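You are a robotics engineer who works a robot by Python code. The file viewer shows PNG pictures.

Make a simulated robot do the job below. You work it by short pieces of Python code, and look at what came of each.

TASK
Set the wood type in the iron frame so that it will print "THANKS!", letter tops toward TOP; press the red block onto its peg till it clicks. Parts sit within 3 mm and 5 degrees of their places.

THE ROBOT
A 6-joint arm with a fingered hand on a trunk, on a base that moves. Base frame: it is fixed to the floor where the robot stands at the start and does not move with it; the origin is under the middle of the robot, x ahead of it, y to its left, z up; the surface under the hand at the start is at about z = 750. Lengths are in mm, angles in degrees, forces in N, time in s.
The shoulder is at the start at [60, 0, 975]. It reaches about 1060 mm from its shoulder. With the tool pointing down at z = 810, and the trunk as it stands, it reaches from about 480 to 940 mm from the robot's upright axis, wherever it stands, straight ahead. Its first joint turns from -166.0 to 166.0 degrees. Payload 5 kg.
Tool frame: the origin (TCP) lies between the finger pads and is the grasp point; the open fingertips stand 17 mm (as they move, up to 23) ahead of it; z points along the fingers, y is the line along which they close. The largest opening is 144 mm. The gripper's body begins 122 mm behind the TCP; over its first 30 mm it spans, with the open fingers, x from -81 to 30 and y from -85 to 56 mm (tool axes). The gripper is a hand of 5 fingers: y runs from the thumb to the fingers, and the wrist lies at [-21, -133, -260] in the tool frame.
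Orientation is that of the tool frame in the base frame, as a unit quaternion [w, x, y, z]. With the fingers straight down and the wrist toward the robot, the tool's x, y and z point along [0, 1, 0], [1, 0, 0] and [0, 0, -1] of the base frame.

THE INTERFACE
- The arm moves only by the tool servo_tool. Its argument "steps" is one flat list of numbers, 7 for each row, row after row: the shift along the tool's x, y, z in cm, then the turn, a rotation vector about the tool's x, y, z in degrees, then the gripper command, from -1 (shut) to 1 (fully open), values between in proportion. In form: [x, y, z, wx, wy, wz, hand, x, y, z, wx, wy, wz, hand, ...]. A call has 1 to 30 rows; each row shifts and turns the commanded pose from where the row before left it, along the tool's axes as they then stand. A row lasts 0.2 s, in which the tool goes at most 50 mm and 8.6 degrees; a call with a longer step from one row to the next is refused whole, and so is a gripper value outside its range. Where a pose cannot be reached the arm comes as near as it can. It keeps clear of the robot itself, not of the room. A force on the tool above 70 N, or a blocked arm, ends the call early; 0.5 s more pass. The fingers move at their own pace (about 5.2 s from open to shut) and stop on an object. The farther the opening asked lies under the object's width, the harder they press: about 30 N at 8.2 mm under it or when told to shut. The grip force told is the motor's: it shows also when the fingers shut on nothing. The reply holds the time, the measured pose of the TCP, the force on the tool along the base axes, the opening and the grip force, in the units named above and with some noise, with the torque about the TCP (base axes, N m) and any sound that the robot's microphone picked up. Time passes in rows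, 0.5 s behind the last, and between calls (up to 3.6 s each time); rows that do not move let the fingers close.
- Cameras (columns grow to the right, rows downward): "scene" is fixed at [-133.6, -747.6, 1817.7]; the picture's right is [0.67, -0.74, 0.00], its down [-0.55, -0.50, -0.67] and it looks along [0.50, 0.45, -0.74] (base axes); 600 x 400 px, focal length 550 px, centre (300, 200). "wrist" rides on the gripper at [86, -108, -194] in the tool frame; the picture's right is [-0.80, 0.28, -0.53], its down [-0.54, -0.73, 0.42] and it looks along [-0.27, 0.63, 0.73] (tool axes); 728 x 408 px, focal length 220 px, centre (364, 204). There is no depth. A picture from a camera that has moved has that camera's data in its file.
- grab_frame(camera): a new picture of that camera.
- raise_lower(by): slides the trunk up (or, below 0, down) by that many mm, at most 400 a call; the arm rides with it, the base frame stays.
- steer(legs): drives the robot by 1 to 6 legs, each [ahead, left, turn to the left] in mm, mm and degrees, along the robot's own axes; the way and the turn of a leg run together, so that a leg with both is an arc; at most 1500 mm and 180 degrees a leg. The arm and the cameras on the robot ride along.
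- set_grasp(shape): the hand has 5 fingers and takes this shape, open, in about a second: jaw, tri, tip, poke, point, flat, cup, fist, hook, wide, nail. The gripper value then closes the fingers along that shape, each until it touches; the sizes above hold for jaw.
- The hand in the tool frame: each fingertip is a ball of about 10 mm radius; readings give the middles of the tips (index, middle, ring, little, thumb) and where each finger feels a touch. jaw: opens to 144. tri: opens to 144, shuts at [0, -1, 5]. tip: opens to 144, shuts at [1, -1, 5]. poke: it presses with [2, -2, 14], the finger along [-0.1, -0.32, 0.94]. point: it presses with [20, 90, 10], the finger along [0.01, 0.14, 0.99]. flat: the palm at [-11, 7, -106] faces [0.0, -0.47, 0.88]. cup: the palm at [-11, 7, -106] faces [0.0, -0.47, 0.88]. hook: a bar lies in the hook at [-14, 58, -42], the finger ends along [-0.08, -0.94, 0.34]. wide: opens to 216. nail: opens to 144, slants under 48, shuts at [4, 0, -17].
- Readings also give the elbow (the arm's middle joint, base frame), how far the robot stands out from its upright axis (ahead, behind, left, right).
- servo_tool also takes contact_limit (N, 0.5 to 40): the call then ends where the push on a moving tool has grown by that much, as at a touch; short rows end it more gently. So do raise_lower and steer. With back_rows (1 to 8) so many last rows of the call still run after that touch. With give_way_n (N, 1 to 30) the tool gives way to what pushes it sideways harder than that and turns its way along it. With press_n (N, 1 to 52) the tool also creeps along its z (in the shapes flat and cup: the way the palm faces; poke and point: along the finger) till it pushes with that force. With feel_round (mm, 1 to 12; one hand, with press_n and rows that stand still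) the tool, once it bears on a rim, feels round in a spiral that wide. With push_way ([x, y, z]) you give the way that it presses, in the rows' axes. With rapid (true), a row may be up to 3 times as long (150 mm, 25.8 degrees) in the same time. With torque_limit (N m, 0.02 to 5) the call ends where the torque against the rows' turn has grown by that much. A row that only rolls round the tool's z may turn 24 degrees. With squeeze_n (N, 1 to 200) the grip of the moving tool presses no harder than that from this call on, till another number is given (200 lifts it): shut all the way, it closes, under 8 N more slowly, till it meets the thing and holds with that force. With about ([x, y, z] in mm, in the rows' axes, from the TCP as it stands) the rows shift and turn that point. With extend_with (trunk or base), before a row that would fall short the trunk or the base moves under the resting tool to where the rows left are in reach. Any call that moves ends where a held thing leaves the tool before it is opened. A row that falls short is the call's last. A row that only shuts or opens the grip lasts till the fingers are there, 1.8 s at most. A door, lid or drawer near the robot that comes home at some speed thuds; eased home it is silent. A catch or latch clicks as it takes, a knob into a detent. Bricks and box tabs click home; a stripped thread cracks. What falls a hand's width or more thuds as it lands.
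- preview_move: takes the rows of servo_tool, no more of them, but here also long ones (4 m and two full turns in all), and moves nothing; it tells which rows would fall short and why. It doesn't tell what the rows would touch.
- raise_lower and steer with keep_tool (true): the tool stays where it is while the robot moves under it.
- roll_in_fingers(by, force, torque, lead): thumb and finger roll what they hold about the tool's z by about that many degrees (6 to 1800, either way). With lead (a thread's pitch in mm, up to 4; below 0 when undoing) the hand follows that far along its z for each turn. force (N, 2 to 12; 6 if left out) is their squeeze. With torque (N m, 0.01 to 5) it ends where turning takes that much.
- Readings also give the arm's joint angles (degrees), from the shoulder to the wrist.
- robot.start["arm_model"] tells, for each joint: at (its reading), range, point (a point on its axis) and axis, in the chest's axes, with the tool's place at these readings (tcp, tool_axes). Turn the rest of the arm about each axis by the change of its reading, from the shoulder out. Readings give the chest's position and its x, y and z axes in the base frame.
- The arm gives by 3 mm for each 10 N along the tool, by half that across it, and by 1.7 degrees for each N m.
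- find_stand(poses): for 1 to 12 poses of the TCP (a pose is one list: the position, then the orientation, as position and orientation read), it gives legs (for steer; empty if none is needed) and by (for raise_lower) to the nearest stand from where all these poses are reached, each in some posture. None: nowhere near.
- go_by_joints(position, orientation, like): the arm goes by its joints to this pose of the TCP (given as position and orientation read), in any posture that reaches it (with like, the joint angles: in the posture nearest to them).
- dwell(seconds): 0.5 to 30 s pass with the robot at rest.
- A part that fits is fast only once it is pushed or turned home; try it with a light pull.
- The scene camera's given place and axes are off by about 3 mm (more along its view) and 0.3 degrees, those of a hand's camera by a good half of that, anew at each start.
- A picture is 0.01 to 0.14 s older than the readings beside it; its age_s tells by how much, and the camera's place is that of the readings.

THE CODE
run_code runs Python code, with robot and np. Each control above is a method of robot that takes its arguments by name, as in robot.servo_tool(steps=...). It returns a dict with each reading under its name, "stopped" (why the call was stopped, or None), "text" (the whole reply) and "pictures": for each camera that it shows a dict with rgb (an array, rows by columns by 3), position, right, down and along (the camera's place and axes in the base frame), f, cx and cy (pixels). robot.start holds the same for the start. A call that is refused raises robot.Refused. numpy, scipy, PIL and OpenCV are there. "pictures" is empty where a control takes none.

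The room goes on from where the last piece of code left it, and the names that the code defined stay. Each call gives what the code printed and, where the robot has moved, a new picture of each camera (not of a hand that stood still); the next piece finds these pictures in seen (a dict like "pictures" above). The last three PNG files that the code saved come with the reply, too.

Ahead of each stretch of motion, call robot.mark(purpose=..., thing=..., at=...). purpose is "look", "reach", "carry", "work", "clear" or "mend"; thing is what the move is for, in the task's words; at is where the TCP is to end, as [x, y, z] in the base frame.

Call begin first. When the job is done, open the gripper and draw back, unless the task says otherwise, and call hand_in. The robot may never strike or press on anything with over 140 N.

Request:
begin()

```text
The code runs in /workdir/runs/start0.
time: 0.0
position: [511.0, -50.8, 1061.6]
orientation: [0.0, 0.707, 0.707, 0.0]
force: [-0.3, -1.3, 0.1]
torque: [0.02, 0.0, 0.0]
width: 143.6
grasp_force: 0.0
shape: jaw
fingertips: [[8.5, 80.4, 4.5], [-16.1, 82.3, 5.5], [-39.1, 83.1, 0.8], [-61.4, 80.1, -26.2], [-0.1, -83.0, 3.1]]
joint angles: [12.9, -20.3, 0.0, 115.5, -5.0, 57.1, -32.3]
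elbow: [-28.9, 20.7, 1319.7]
trunk travel left (down, up): [-384.0, 206.0]
robot x, y, heading: [-0.7, -2.6, -0.1]
stands out: [619.0, 319.0, 319.0, 319.0]
chest position: [0.2, 1.6, 975.3]
chest axes: [[1.0, 0.0, -0.0003], [0.0, 1.0, -0.0003], [0.0003, 0.0003, 1.0]]
at 0 s; pictures: scene, wrist
```

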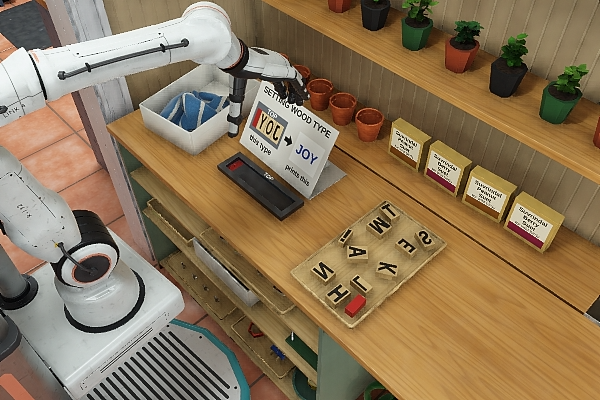

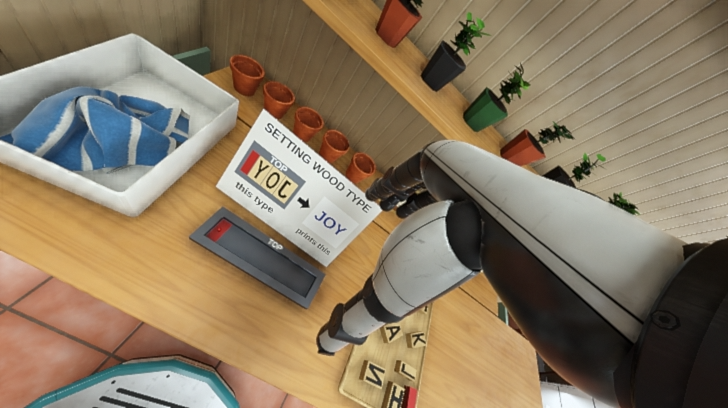

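```python
from PIL import Image
import cv2
print(robot.start.keys())
for k,v in robot.start.items():
    if k!='pictures': print(k, v)
P=robot.start['pictures']
for c in P:
    print(c,{k:v for k,v in P[c].items() if k!='rgb'})
def crop(img,box,s,name):
    im=Image.fromarray(img).crop(box); im=im.resize((int(im.width*s),int(im.height*s)),Image.BICUBIC); im.save(name)
crop(P['scene']['rgb'],(280,190,460,340),6,'a.png')
crop(P['scene']['rgb'],(200,70,360,230),6,'b.png')
crop(P['wrist']['rgb'],(170,100,450,408),4,'c.png')
```

```text
dict_keys(['stopped', 'text', 'time', 'position', 'orientation', 'force', 'torque', 'width', 'grasp_force', 'shape', 'fingertips', 'joint angles', 'elbow', 'trunk travel left (down, up)', 'robot x, y, heading', 'stands out', 'chest position', 'chest axes', 'pictures', 'arm_model'])
stopped None
text time: 0.0
position: [511.0, -50.8, 1061.6]
orientation: [0.0, 0.707, 0.707, 0.0]
force: [-0.3, -1.3, 0.1]
torque: [0.02, 0.0, 0.0]
width: 143.6
grasp_force: 0.0
shape: jaw
fingertips: [[8.5, 80.4, 4.5], [-16.1, 82.3, 5.5], [-39.1, 83.1, 0.8], [-61.4, 80.1, -26.2], [-0.1, -83.0, 3.1]]
joint angles: [12.9, -20.3, 0.0, 115.5, -5.0, 57.1, -32.3]
elbow: [-28.9, 20.7, 1319.7]
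trunk travel left (down, up): [-384.0, 206.0]
robot x, y, heading: [-0.7, -2.6, -0.1]
stands out: [619.0, 319.0, 319.0, 319.0]
chest position: [0.2, 1.6, 975.3]
chest axes: [[1.0, 0.0, -0.0003], [0.0, 1.0, -0.0003], [0.0003, 0.0003, 1.0]]
time 0.0
position [511.0, -50.8, 1061.6]
orientation [0.0, 0.707, 0.707, 0.0]
force [-0.3, -1.3, 0.1]
torque [0.02, 0.0, 0.0]
width 143.6
grasp_force 0.0
shape jaw
fingertips [[8.5, 80.4, 4.5], [-16.1, 82.3, 5.5], [-39.1, 83.1, 0.8], [-61.4, 80.1, -26.2], [-0.1, -83.0, 3.1]]
joint angles [12.9, -20.3, 0.0, 115.5, -5.0, 57.1, -32.3]
elbow [-28.9, 20.7, 1319.7]
trunk travel left (down, up) [-384.0, 206.0]
robot x, y, heading [-0.7, -2.6, -0.1]
stands out [619.0, 319.0, 319.0, 319.0]
chest position [0.2, 1.6, 975.3]
chest axes [[1.0, 0.0, -0.0003], [0.0, 1.0, -0.0003], [0.0003, 0.0003, 1.0]]
arm_model {'at': [12.87, -20.28, 0.0, 115.51, -5.0, 57.12, -32.33], 'range': [[-164.0, 164.0], [-84.0, 118.0], [0.0, 0.0], [2.0, 147.0], [-164.0, 164.0], [-164.0, 164.0], [-172.0, 172.0]], 'point': [[59.8, -0.2, -171.4], [59.7, -0.3, 0.3], [23.8, 7.9, 99.8], [-24.1, 18.7, 345.6], [106.8, -11.2, 372.6], [377.7, -73.0, 347.2], [419.8, -73.0, 291.4]], 'axis': [[0.0003, 0.0003, -1.0], [0.2227, 0.9749, 0.0003], [0.0, 0.0, 0.0], [0.2227, 0.9749, 0.0003], [0.9709, -0.2217, -0.091], [0.671, 0.7316, -0.1203], [0.6021, 0.0001, -0.7984]], 'slides': [False, False, False, False, False, False, False], 'tcp': [511.1, -51.7, 87.1], 'tool_axes': [[0.0001, 1.0, 0.0002], [1.0, -0.0001, 0.0004], [0.0004, 0.0002, -1.0]]}
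scene {'position': array([-133.6, -747.6, 1817.7]), 'right': array([ 0.6677, -0.7445,  0.    ]), 'down': array([-0.5537, -0.4966, -0.6685]), 'along': array([ 0.4977,  0.4463, -0.7437]), 'f': 549.5, 'cx': 300.0, 'cy': 200.0, 'age_s': 0.127}
wrist {'position': array([ 401.6,   34.6, 1256.5]), 'right': array([ 0.2833, -0.7964,  0.5344]), 'down': array([-0.7263, -0.542 , -0.4227]), 'along': array([ 0.6262, -0.2685, -0.732 ]), 'f': 219.9, 'cx': 364.0, 'cy': 204.0, 'age_s': 0.116}
at 0 s; pictures: a.png, b.png, c.png
```

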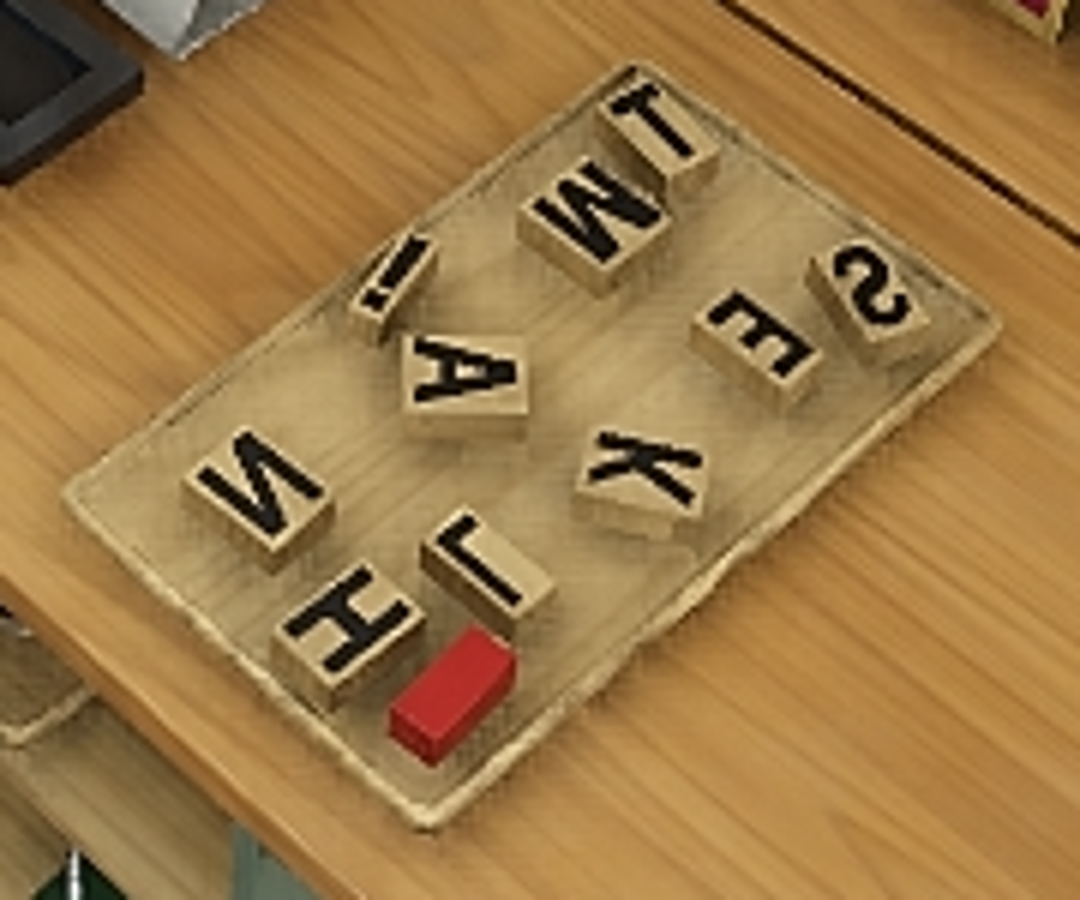

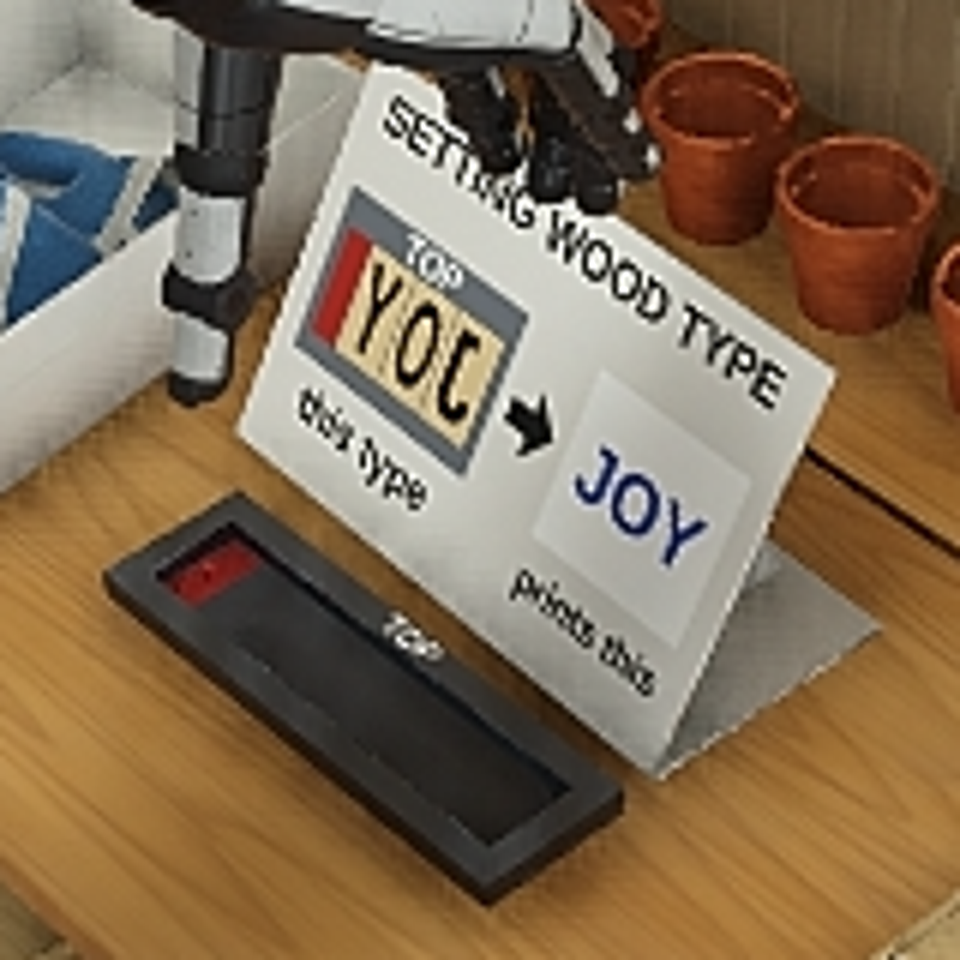

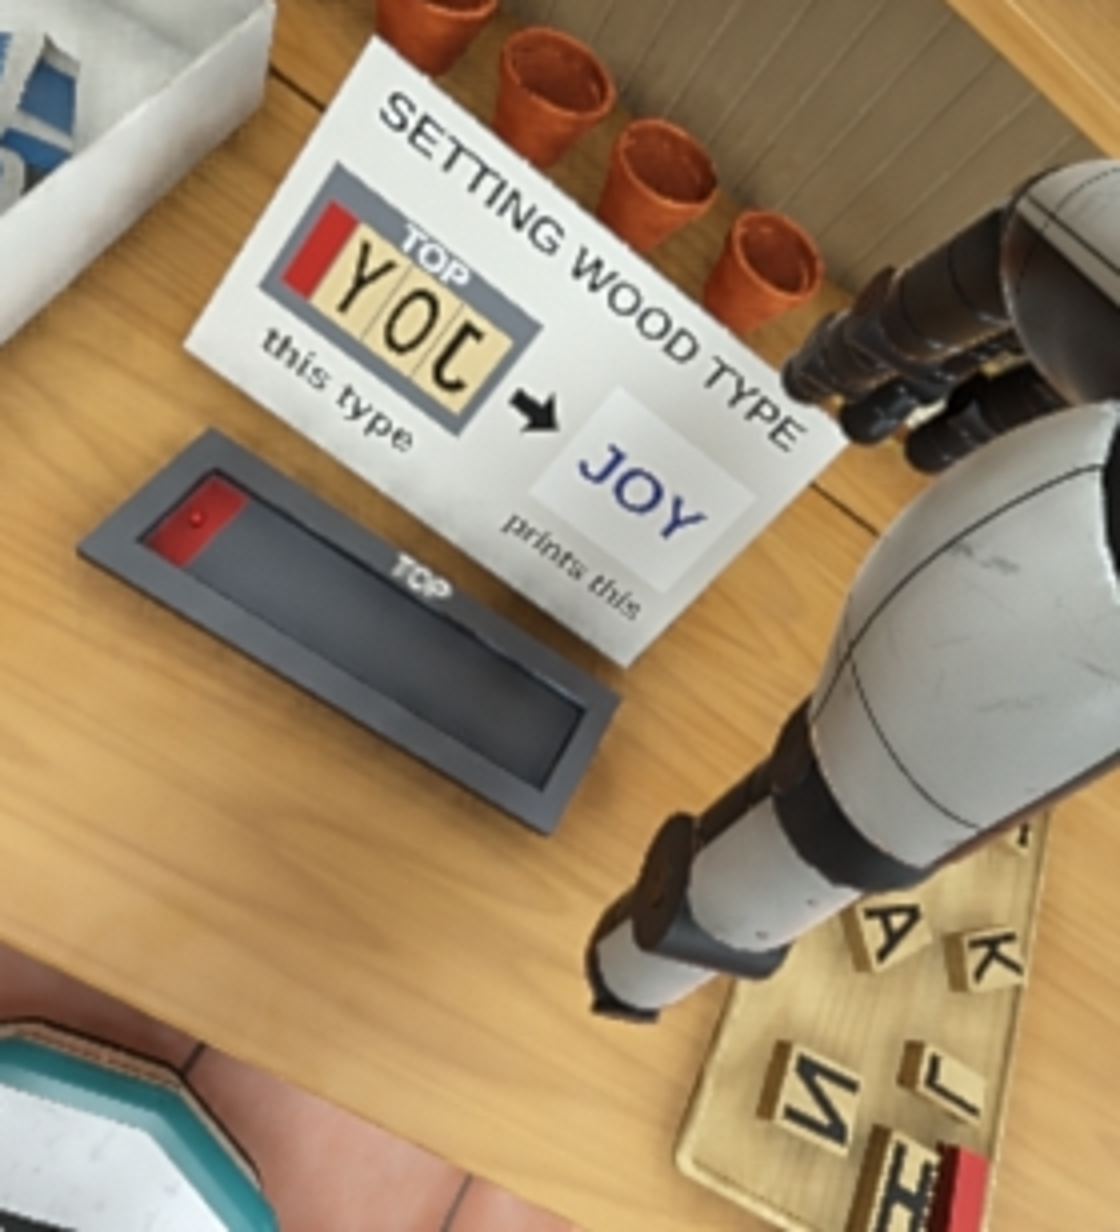

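```python
def grab(cam,n=8):
    ims=[];ps=[]
    for i in range(n):
        r=robot.grab_frame(camera=cam); p=r['pictures'][cam]; ims.append(p['rgb'].astype(float)); ps.append(p)
    q=dict(p); q['rgb']=np.clip(np.mean(ims,0)+.5,0,255).astype(np.uint8)
    q['fl']=np.mean(ims,0)
    for k in ['position','right','down','along']:
        q[k]=np.mean([p[k] for p in ps],0)
    return q
def proj(c,X):
    X=np.asarray(X,float); d=X-c['position']
    z=d@c['along']
    return np.stack([c['cx']+c['f']*(d@c['right'])/z, c['cy']+c['f']*(d@c['down'])/z],-1)
def ray(c,u,v):
    d=c['along']+c['right']*(u-c['cx'])/c['f']+c['down']*(v-c['cy'])/c['f']
    return d/np.linalg.norm(d)
def unproj(c,u,v,z):
    d=ray(c,u,v); return c['position']+d*(z-c['position'][2])/d[2]
def tri(obs):
    A=np.zeros((3,3));b=np.zeros(3)
    for c,u,v in obs:
        d=ray(c,u,v);M=np.eye(3)-np.outer(d,d);A+=M;b+=M@c['position']
    X=np.linalg.solve(A,b)
    return X,[np.round(proj(c,X)-[u,v],2) for c,u,v in obs]
def topdown(c,x0,x1,y0,y1,z,s,name=None,grid=20):
    # picture up = +x, right = -y
    H=int((x1-x0)*s);W=int((y1-y0)*s)
    xs=x1-(np.arange(H)+.5)/s; ys=y1-(np.arange(W)+.5)/s
    X=np.stack(np.broadcast_arrays(xs[:,None],ys[None,:],z),-1)
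    uv=(proj(c,X)-0.5).astype(np.float32)
    im=cv2.remap(c['rgb'],uv[...,0],uv[...,1],cv2.INTER_CUBIC)
    if grid:
        ov=im.copy()
        for x in np.arange(np.ceil(x0/grid)*grid,x1,grid):
            r=int((x1-x)*s); cv2.line(ov,(0,r),(W,r),(0,255,255),1); cv2.putText(im,str(int(x)),(2,r-2),0,.45,(0,0,255),1);cv2.putText(ov,str(int(x)),(2,r-2),0,.45,(0,0,255),1)
        for y in np.arange(np.ceil(y0/grid)*grid,y1,grid):
            r=int((y1-y)*s); cv2.line(ov,(r,0),(r,H),(0,255,255),1); cv2.putText(im,str(int(y)),(r+2,12),0,.45,(0,0,255),1);cv2.putText(ov,str(int(y)),(r+2,12),0,.45,(0,0,255),1)
        im=cv2.addWeighted(im,.75,ov,.25,0)
    if name: Image.fromarray(im).save(name)
    return im
r=robot.grab_frame(camera='scene'); print(r['text'])
S0=grab('scene',10); W0=grab('wrist',10)
r=robot.grab_frame(camera='scene'); print(r['text'])
topdown(S0,430,850,-560,-230,775,3,'a.png')
topdown(S0,430,680,-200,180,762,3,'b.png')
topdown(W0,430,680,-200,180,762,3,'c.png')
```

```text
taken
taken
at 0 s; pictures: a.png, b.png, c.png
```

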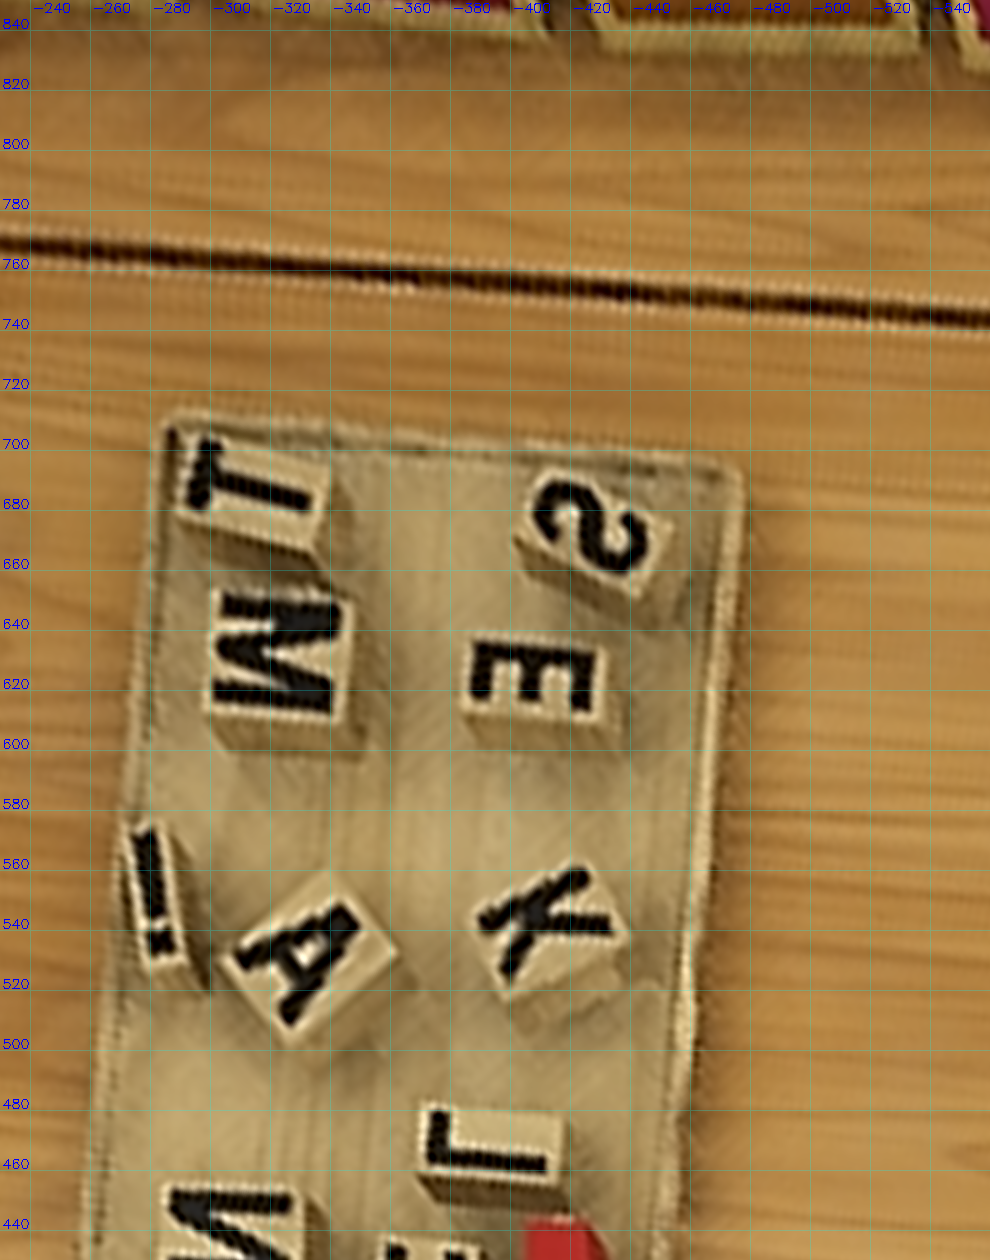

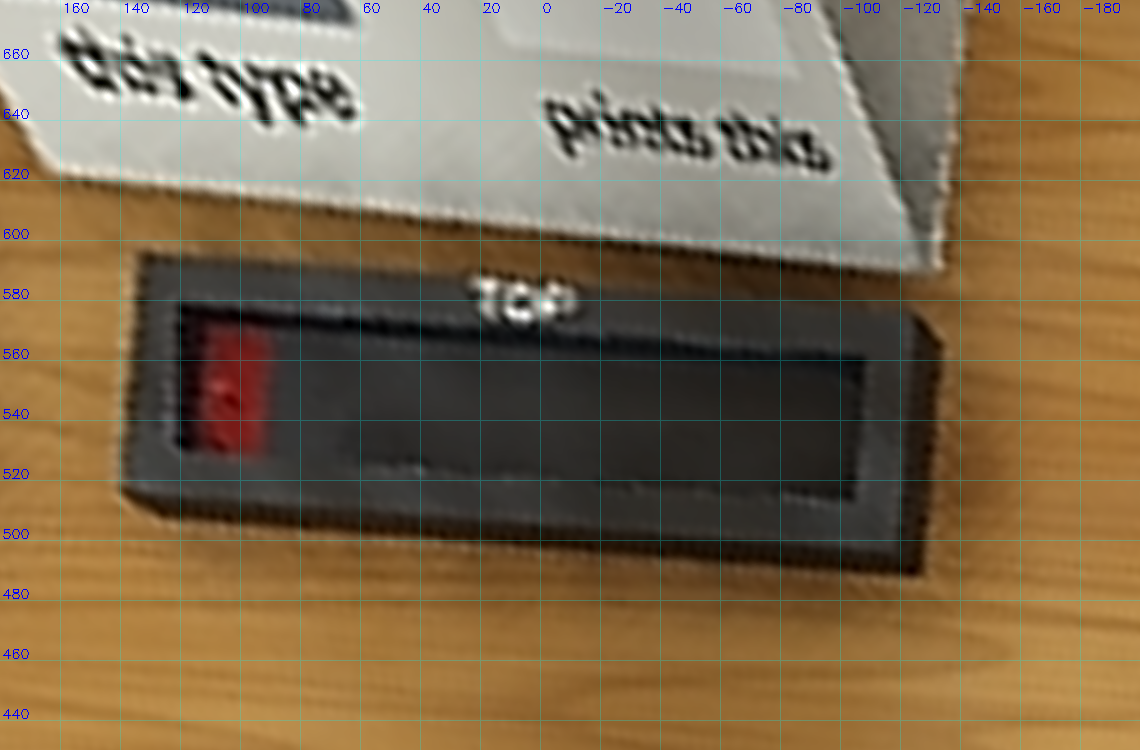

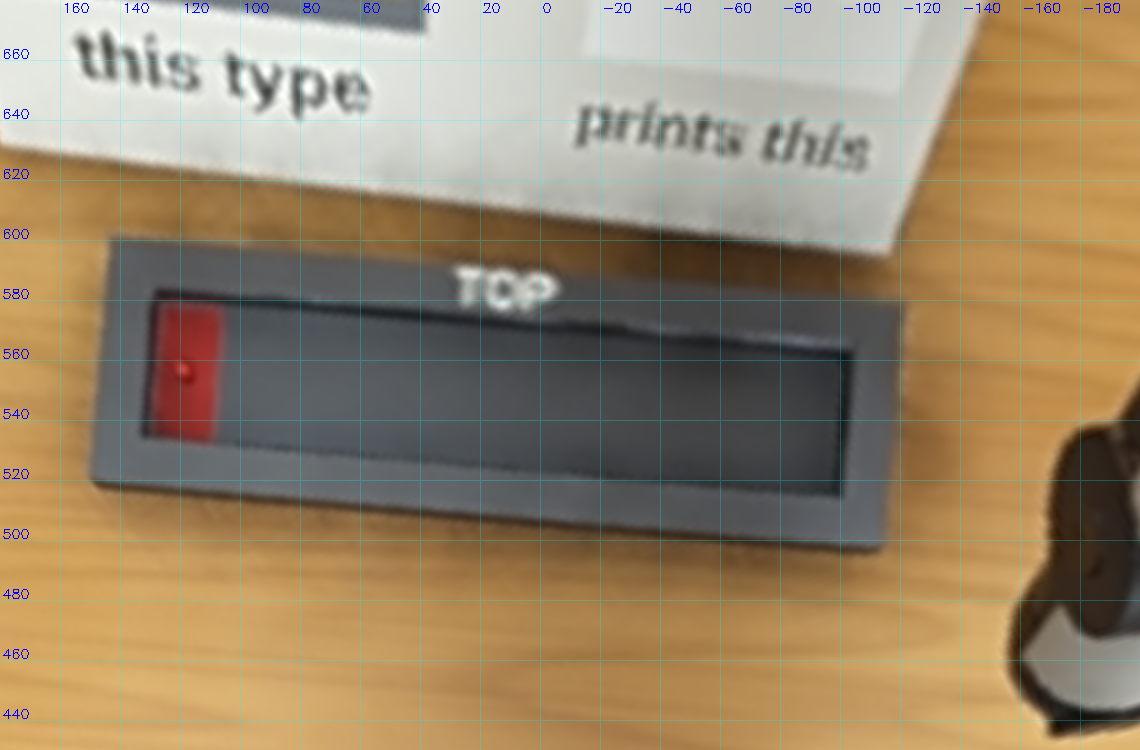

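```python
topdown(S0,360,730,-500,-230,775,4,'a.png')
topdown(S0,200,1100,-700,500,750,1,'b.png',grid=100)
topdown(W0,360,730,-500,-230,775,4,'c.png')
```

```text
at 0 s; pictures: a.png, b.png, c.png
```

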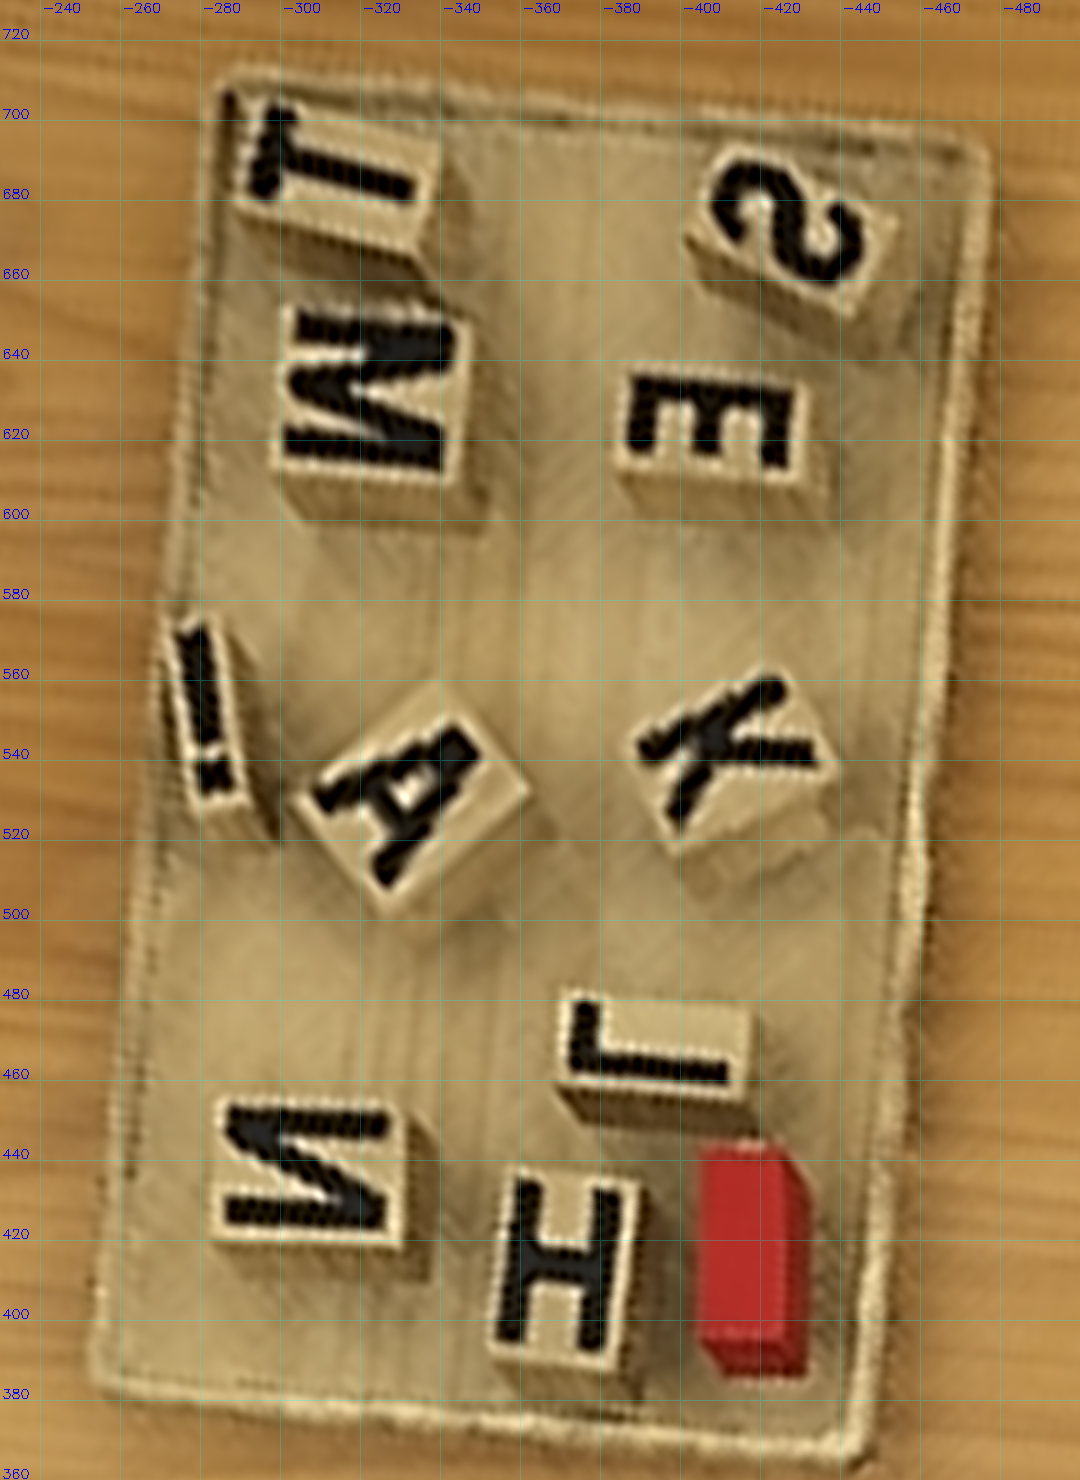

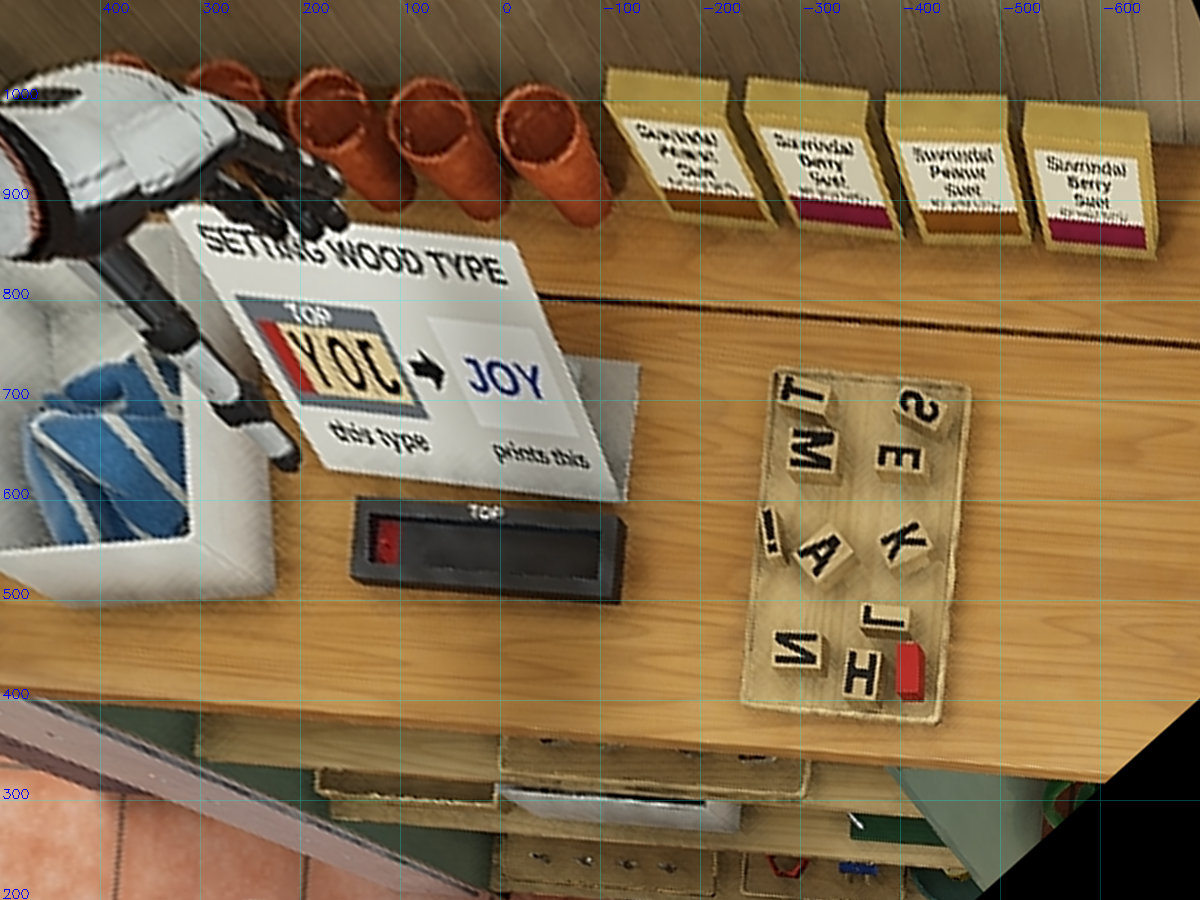

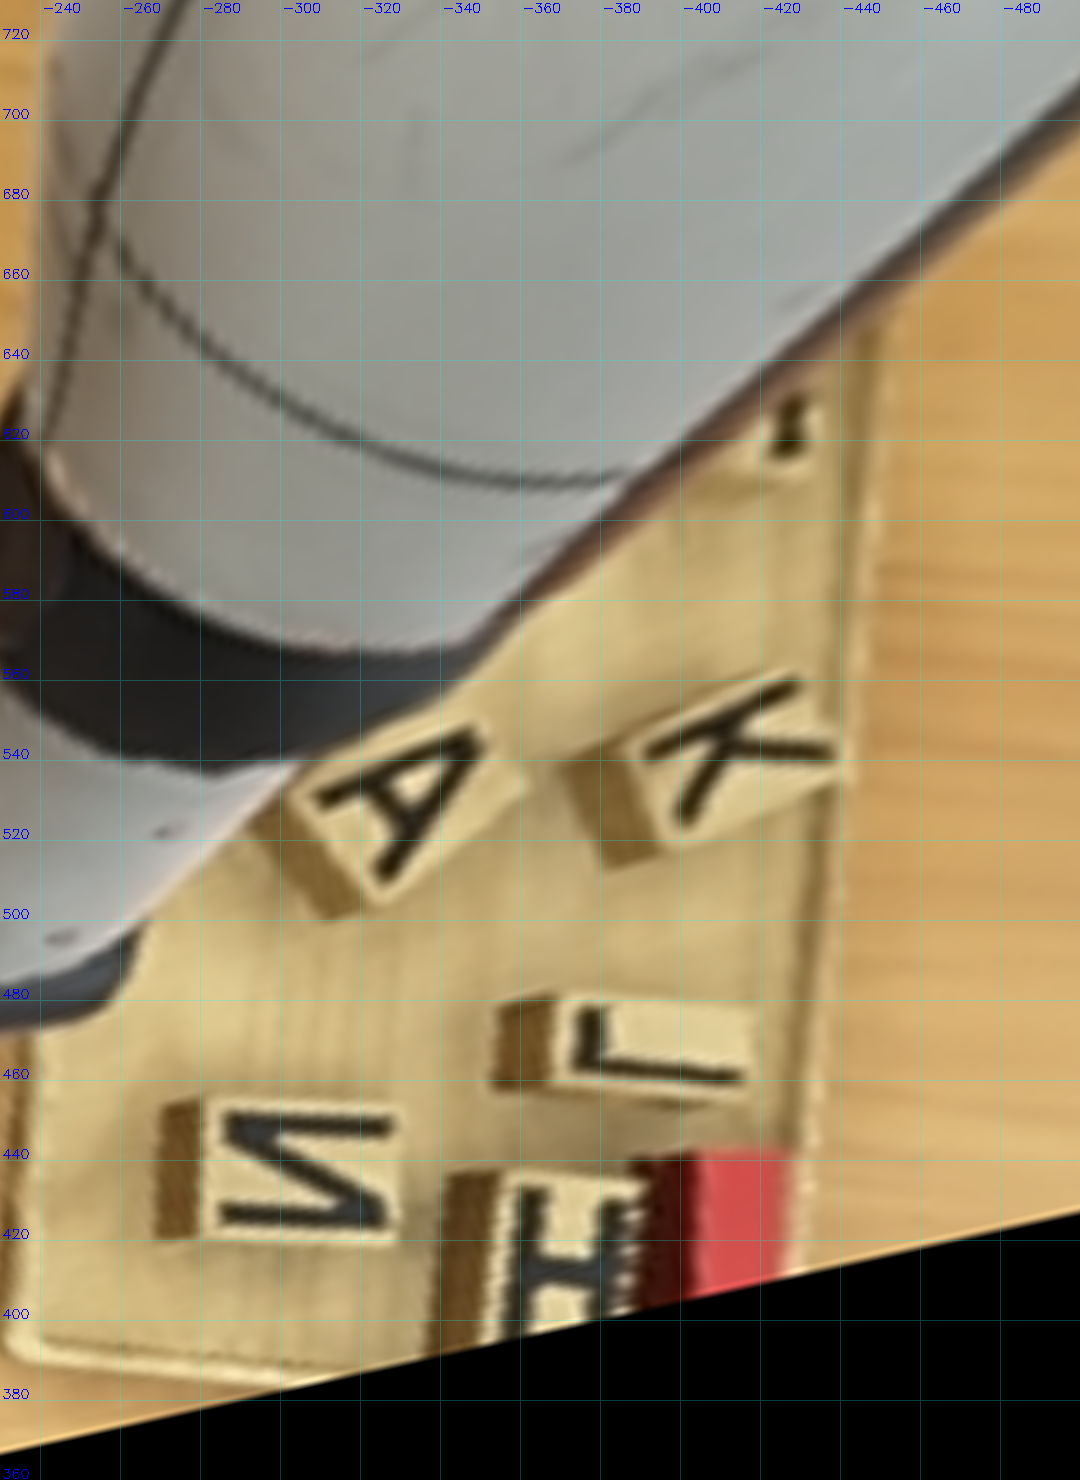

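```python
def px2w(px,py,x1,y1,s,z): return np.array([x1-py/s,y1-px/s,z])
pairs={'outFL':((139,253),(110,237)),'outFR':((914,312),(908,303)),'outNR':((897,552),(884,546)),'outNL':((120,487),(91,480)),
'inFL':((181,304),(156,289)),'inFR':((866,357),(853,350)),'inNR':((855,499),(843,497)),'inNL':((174,449),(141,436)),'peg':((228,392),(185,372)),'redFR':((273,329),(226,309)),'signBR':((932,271),(889,256))}
for k,(a,b) in pairs.items():
    ua=proj(S0,px2w(*a,680,180,3,762)); ub=proj(W0,px2w(*b,680,180,3,762))
    X,res=tri([(S0,*ua),(W0,*ub)]); print(k,X.round(1),res)
for k,a,b in [('signTR',(835,373),(855,432)),('signBL',(238,433),(184,346)),('signBR',(655,777),(626,667)),('signTL',(378,55),(376,37))]:
    X,res=tri([(S0,200+a[0]/6,70+a[1]/6),(W0,170+b[0]/4,100+b[1]/4)]); print(k,X.round(1),res)
for k,a,b in [('N1',(217,1098),(203,1097)),('N2',(403,1251),(399,1245)),('A',(531,788),(531,786)),('L',(563,990),(558,992)),('K',(676,855),(668,852))]:
    ua=proj(S0,px2w(*a,730,-230,4,775)); ub=proj(W0,px2w(*b,730,-230,4,775))
    X,res=tri([(S0,*ua),(W0,*ub)]); print(k,X.round(1),res)
crop(W0['rgb'],(180,195,335,320),8,'a.png')
crop(S0['rgb'],(210,145,315,230),12,'b.png')
crop(S0['rgb'],(285,195,452,335),8,'c.png')
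```

```text
outFL [607.  146.9 746.2] [array([ 0.11, -0.08]), array([-0.14,  0.1 ])]
outFR [ 579.  -123.2  759.4] [array([ 0.32, -0.25]), array([-0.29,  0.32])]
outNR [ 498.9 -116.1  757.2] [array([ 0.02, -0.02]), array([0.02, 0.01])]
outNL [524.5 151.9 748.8] [array([-0.55,  0.12]), array([ 1.  , -0.35])]
inFL [588.2 130.6 748.6] [array([ 0.13, -0.09]), array([-0.18,  0.12])]
inFR [ 564.7 -105.7  757. ] [array([ 0.11, -0.08]), array([-0.08,  0.1 ])]
inNR [ 515.7 -102.4  757.9] [array([-0.15,  0.08]), array([ 0.21, -0.16])]
inNL [539.8 135.8 745.8] [array([-0.3 ,  0.07]), array([ 0.52, -0.2 ])]
peg [563.2 121.8 740.1] [array([-0.12,  0.03]), array([ 0.22, -0.08])]
redFR [585.7 107.8 738.5] [array([-0.12,  0.04]), array([ 0.2 , -0.08])]
signBR [ 600.9 -121.3  745.9] [array([ 0.04, -0.04]), array([-0.01,  0.04])]
signTR [ 701.5 -131.6  924.8] [array([ 0.97, -1.68]), array([-1.23,  1.79])]
signBL [646.2 189.1 730.7] [array([ 0.18, -0.13]), array([-0.25,  0.16])]
signBR [ 601.9 -120.9  745.4] [array([ 0.15, -0.12]), array([-0.12,  0.15])]
signTL [743.9 174.  914. ] [array([ 0.79, -1.86]), array([-1.31,  2.51])]
N1 [ 456.6 -282.9  772.2] [array([-0.17,  0.11]), array([ 0.19, -0.22])]
N2 [ 418.4 -330.4  773.8] [array([ 0.2 , -0.12]), array([-0.13,  0.19])]
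A [ 533.4 -362.8  774.9] [array([ 0.09, -0.07]), array([-0.04,  0.06])]
L [ 482.5 -370.4  774.3] [array([-0.12,  0.1 ]), array([ 0.13, -0.16])]
K [ 517.4 -398.5  773.4] [array([ 0.04, -0.02]), array([0.  , 0.01])]
at 0 s; pictures: a.png, b.png, c.png
```

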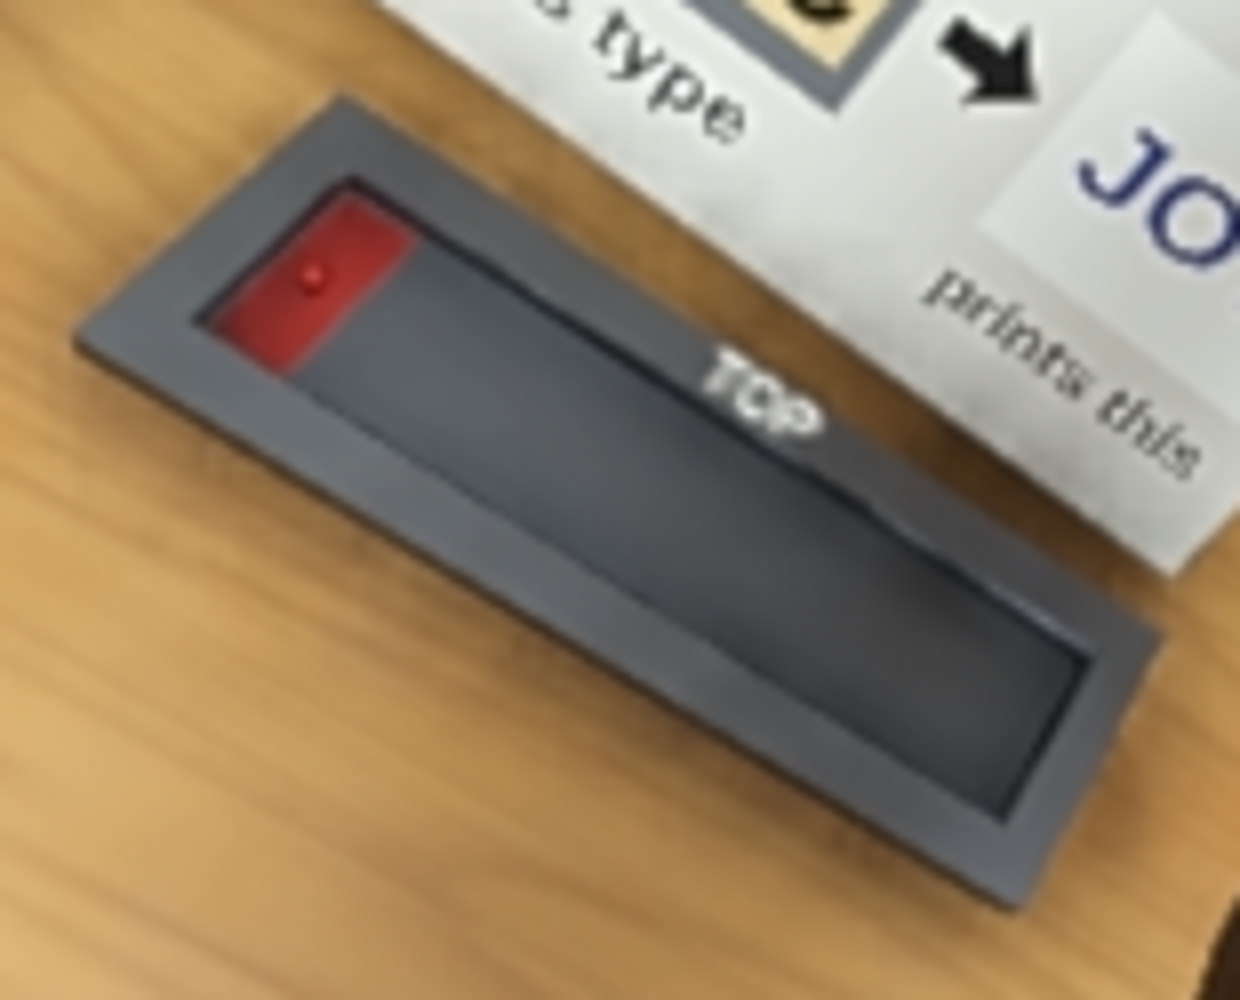

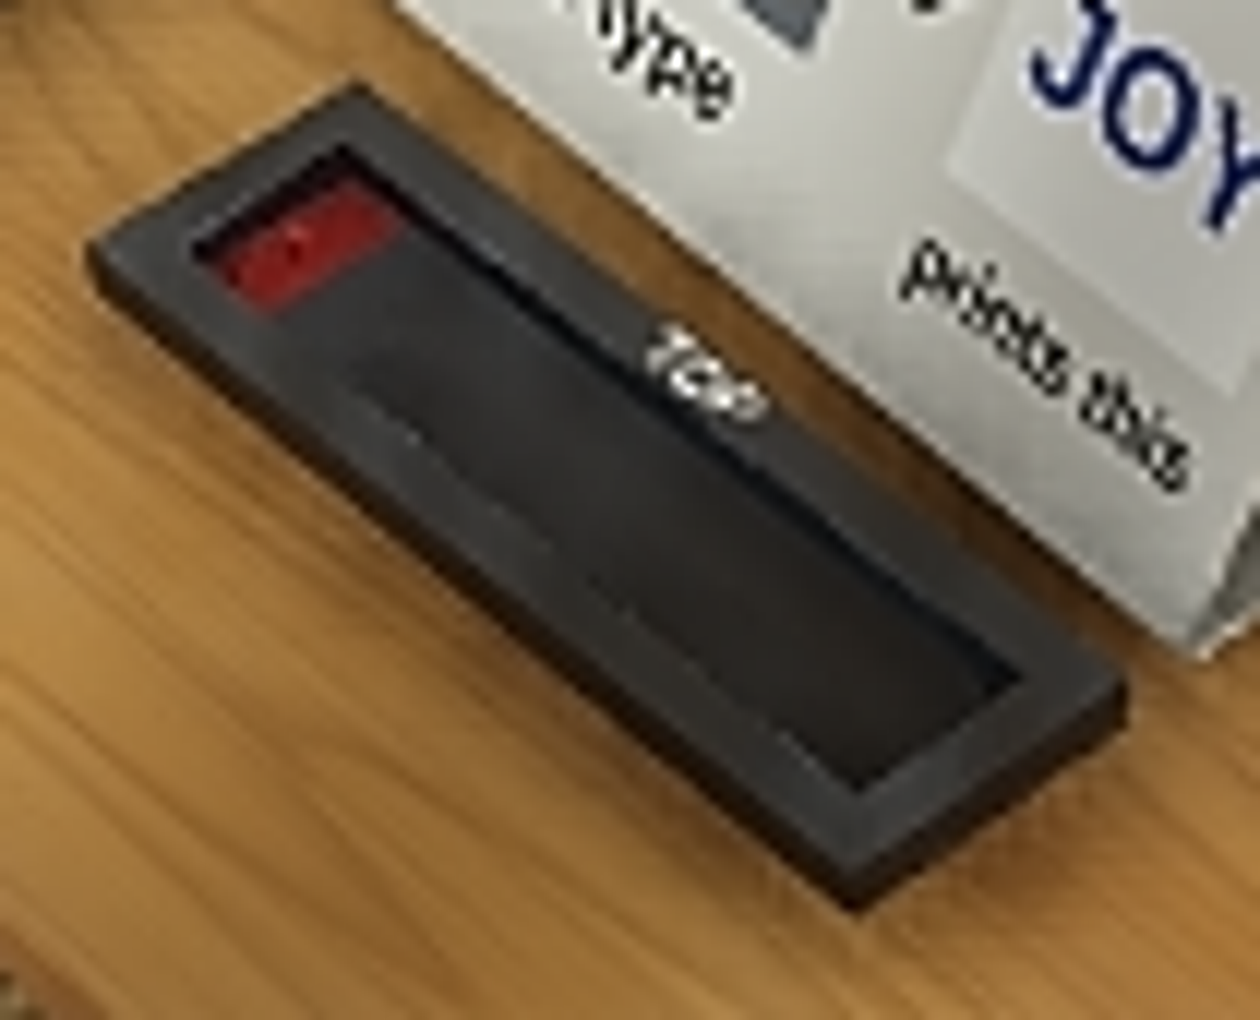

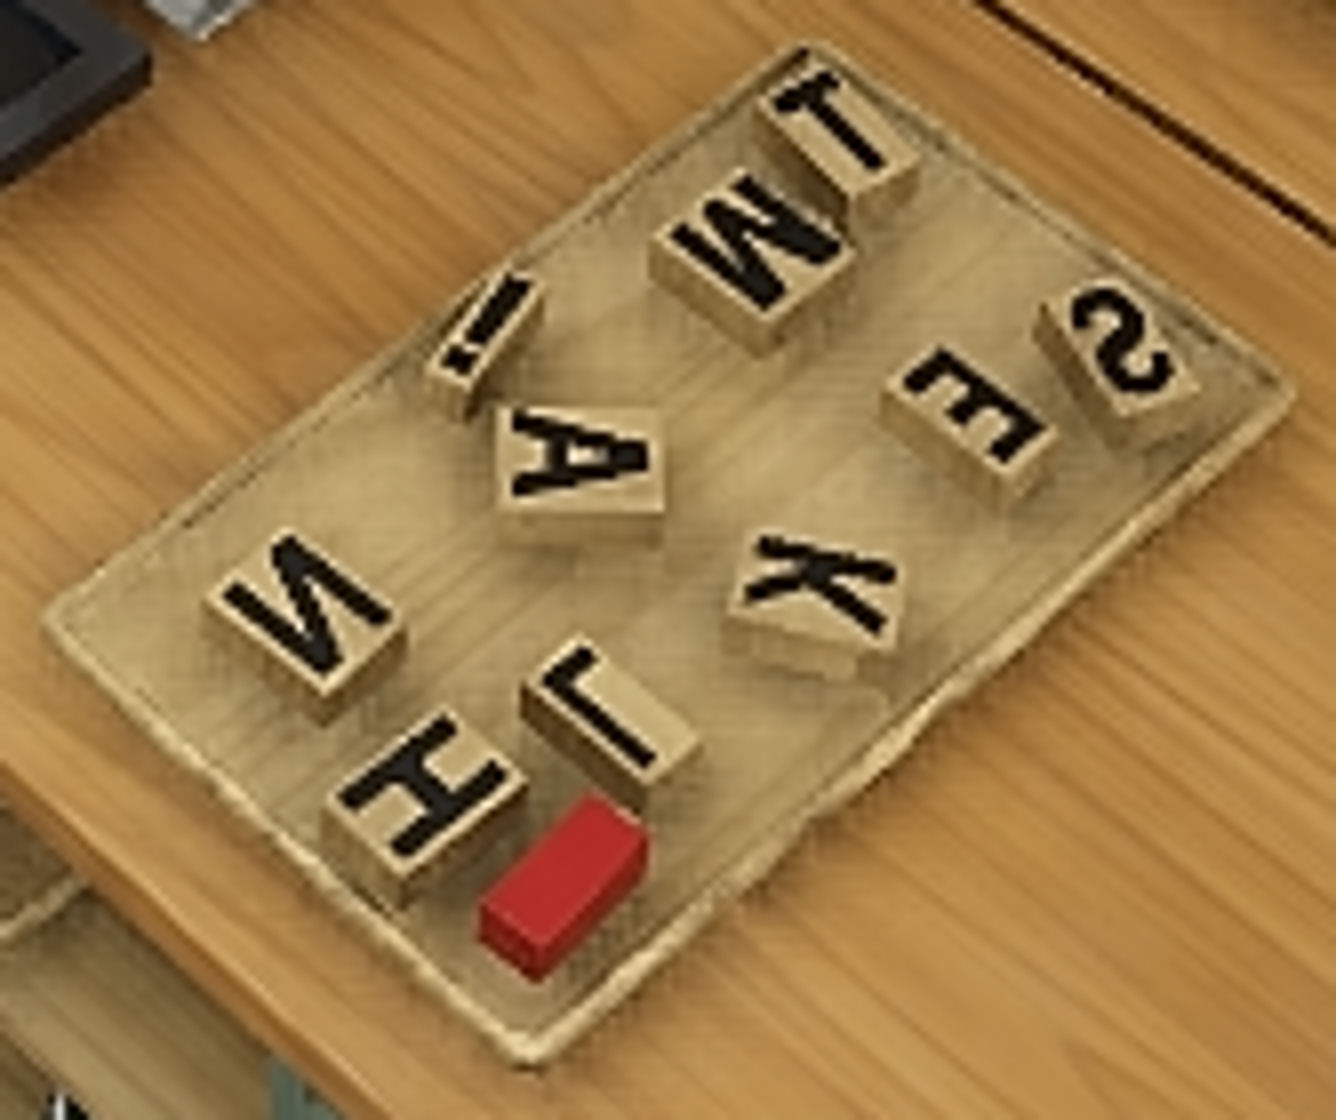

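```python
from scipy import ndimage as ndi, optimize as opt
from scipy.spatial.transform import Rotation as Rot
def samp(img,uv):
    uv=np.asarray(uv); sh=uv.shape[:-1]; uv=uv.reshape(-1,2)
    out=np.stack([ndi.map_coordinates(img[...,k],[uv[:,1]-.5,uv[:,0]-.5],order=1,mode='nearest') for k in range(3)],-1)
    return out.reshape(*sh,3)
def trace(c,a,b,w=4,n=25):
    a=np.array(a,float);b=np.array(b,float);t=(b-a)/np.linalg.norm(b-a);nn=np.array([-t[1],t[0]])
    o=np.arange(-w,w+.01,.1);out=[]
    for s in np.linspace(0,1,n):
        p=a+(b-a)*s
        uv=p+o[:,None,None]*nn+np.arange(-3,3.1,.5)[None,:,None]*t
        pr=samp(c['fl'],uv).mean(1); g=np.linalg.norm(ndi.gaussian_filter1d(pr,6,axis=0,order=1,mode='nearest'),axis=1)
        out.append(o[g.argmax()])
    return np.array(out)
crop(S0['rgb'],(0,0,600,400),2.5,'a.png');crop(W0['rgb'],(0,0,728,408),2,'b.png')
print(trace(S0,(110,131),(392,396),6).round(1))
print(trace(S0,(340,149),(580,311),5).round(1))
print(trace(W0,(4,252),(305,404),6).round(1))
```

```text
[-1.4 -1.5 -1.6  1.6 -1.9 -2.1 -2.2 -2.5 -2.8 -3.  -3.  -3.4 -3.5 -3.5
 -3.9 -4.1 -4.4 -4.4 -4.7 -5.1 -5.3 -5.3 -1.4 -1.6 -1.6]
[-0.7 -0.8 -0.9 -0.8 -0.7  1.1 -0.8 -0.7 -0.7 -0.7 -0.8 -0.6 -0.6  1.4
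 -0.6 -0.6  1.5 -0.6 -0.6  1.6 -0.6  1.6 -0.5 -0.6 -0.6]
[ 0.3  0.1 -0.1 -1.7 -0.8 -1.4 -0.7 -1.  -1.4 -1.4 -0.9 -0.8 -1.  -1.1
 -1.  -1.  -1.  -1.  -1.2 -1.3 -1.3 -1.3 -3.  -2.6 -2.6]
at 0 s; pictures: a.png, b.png
```

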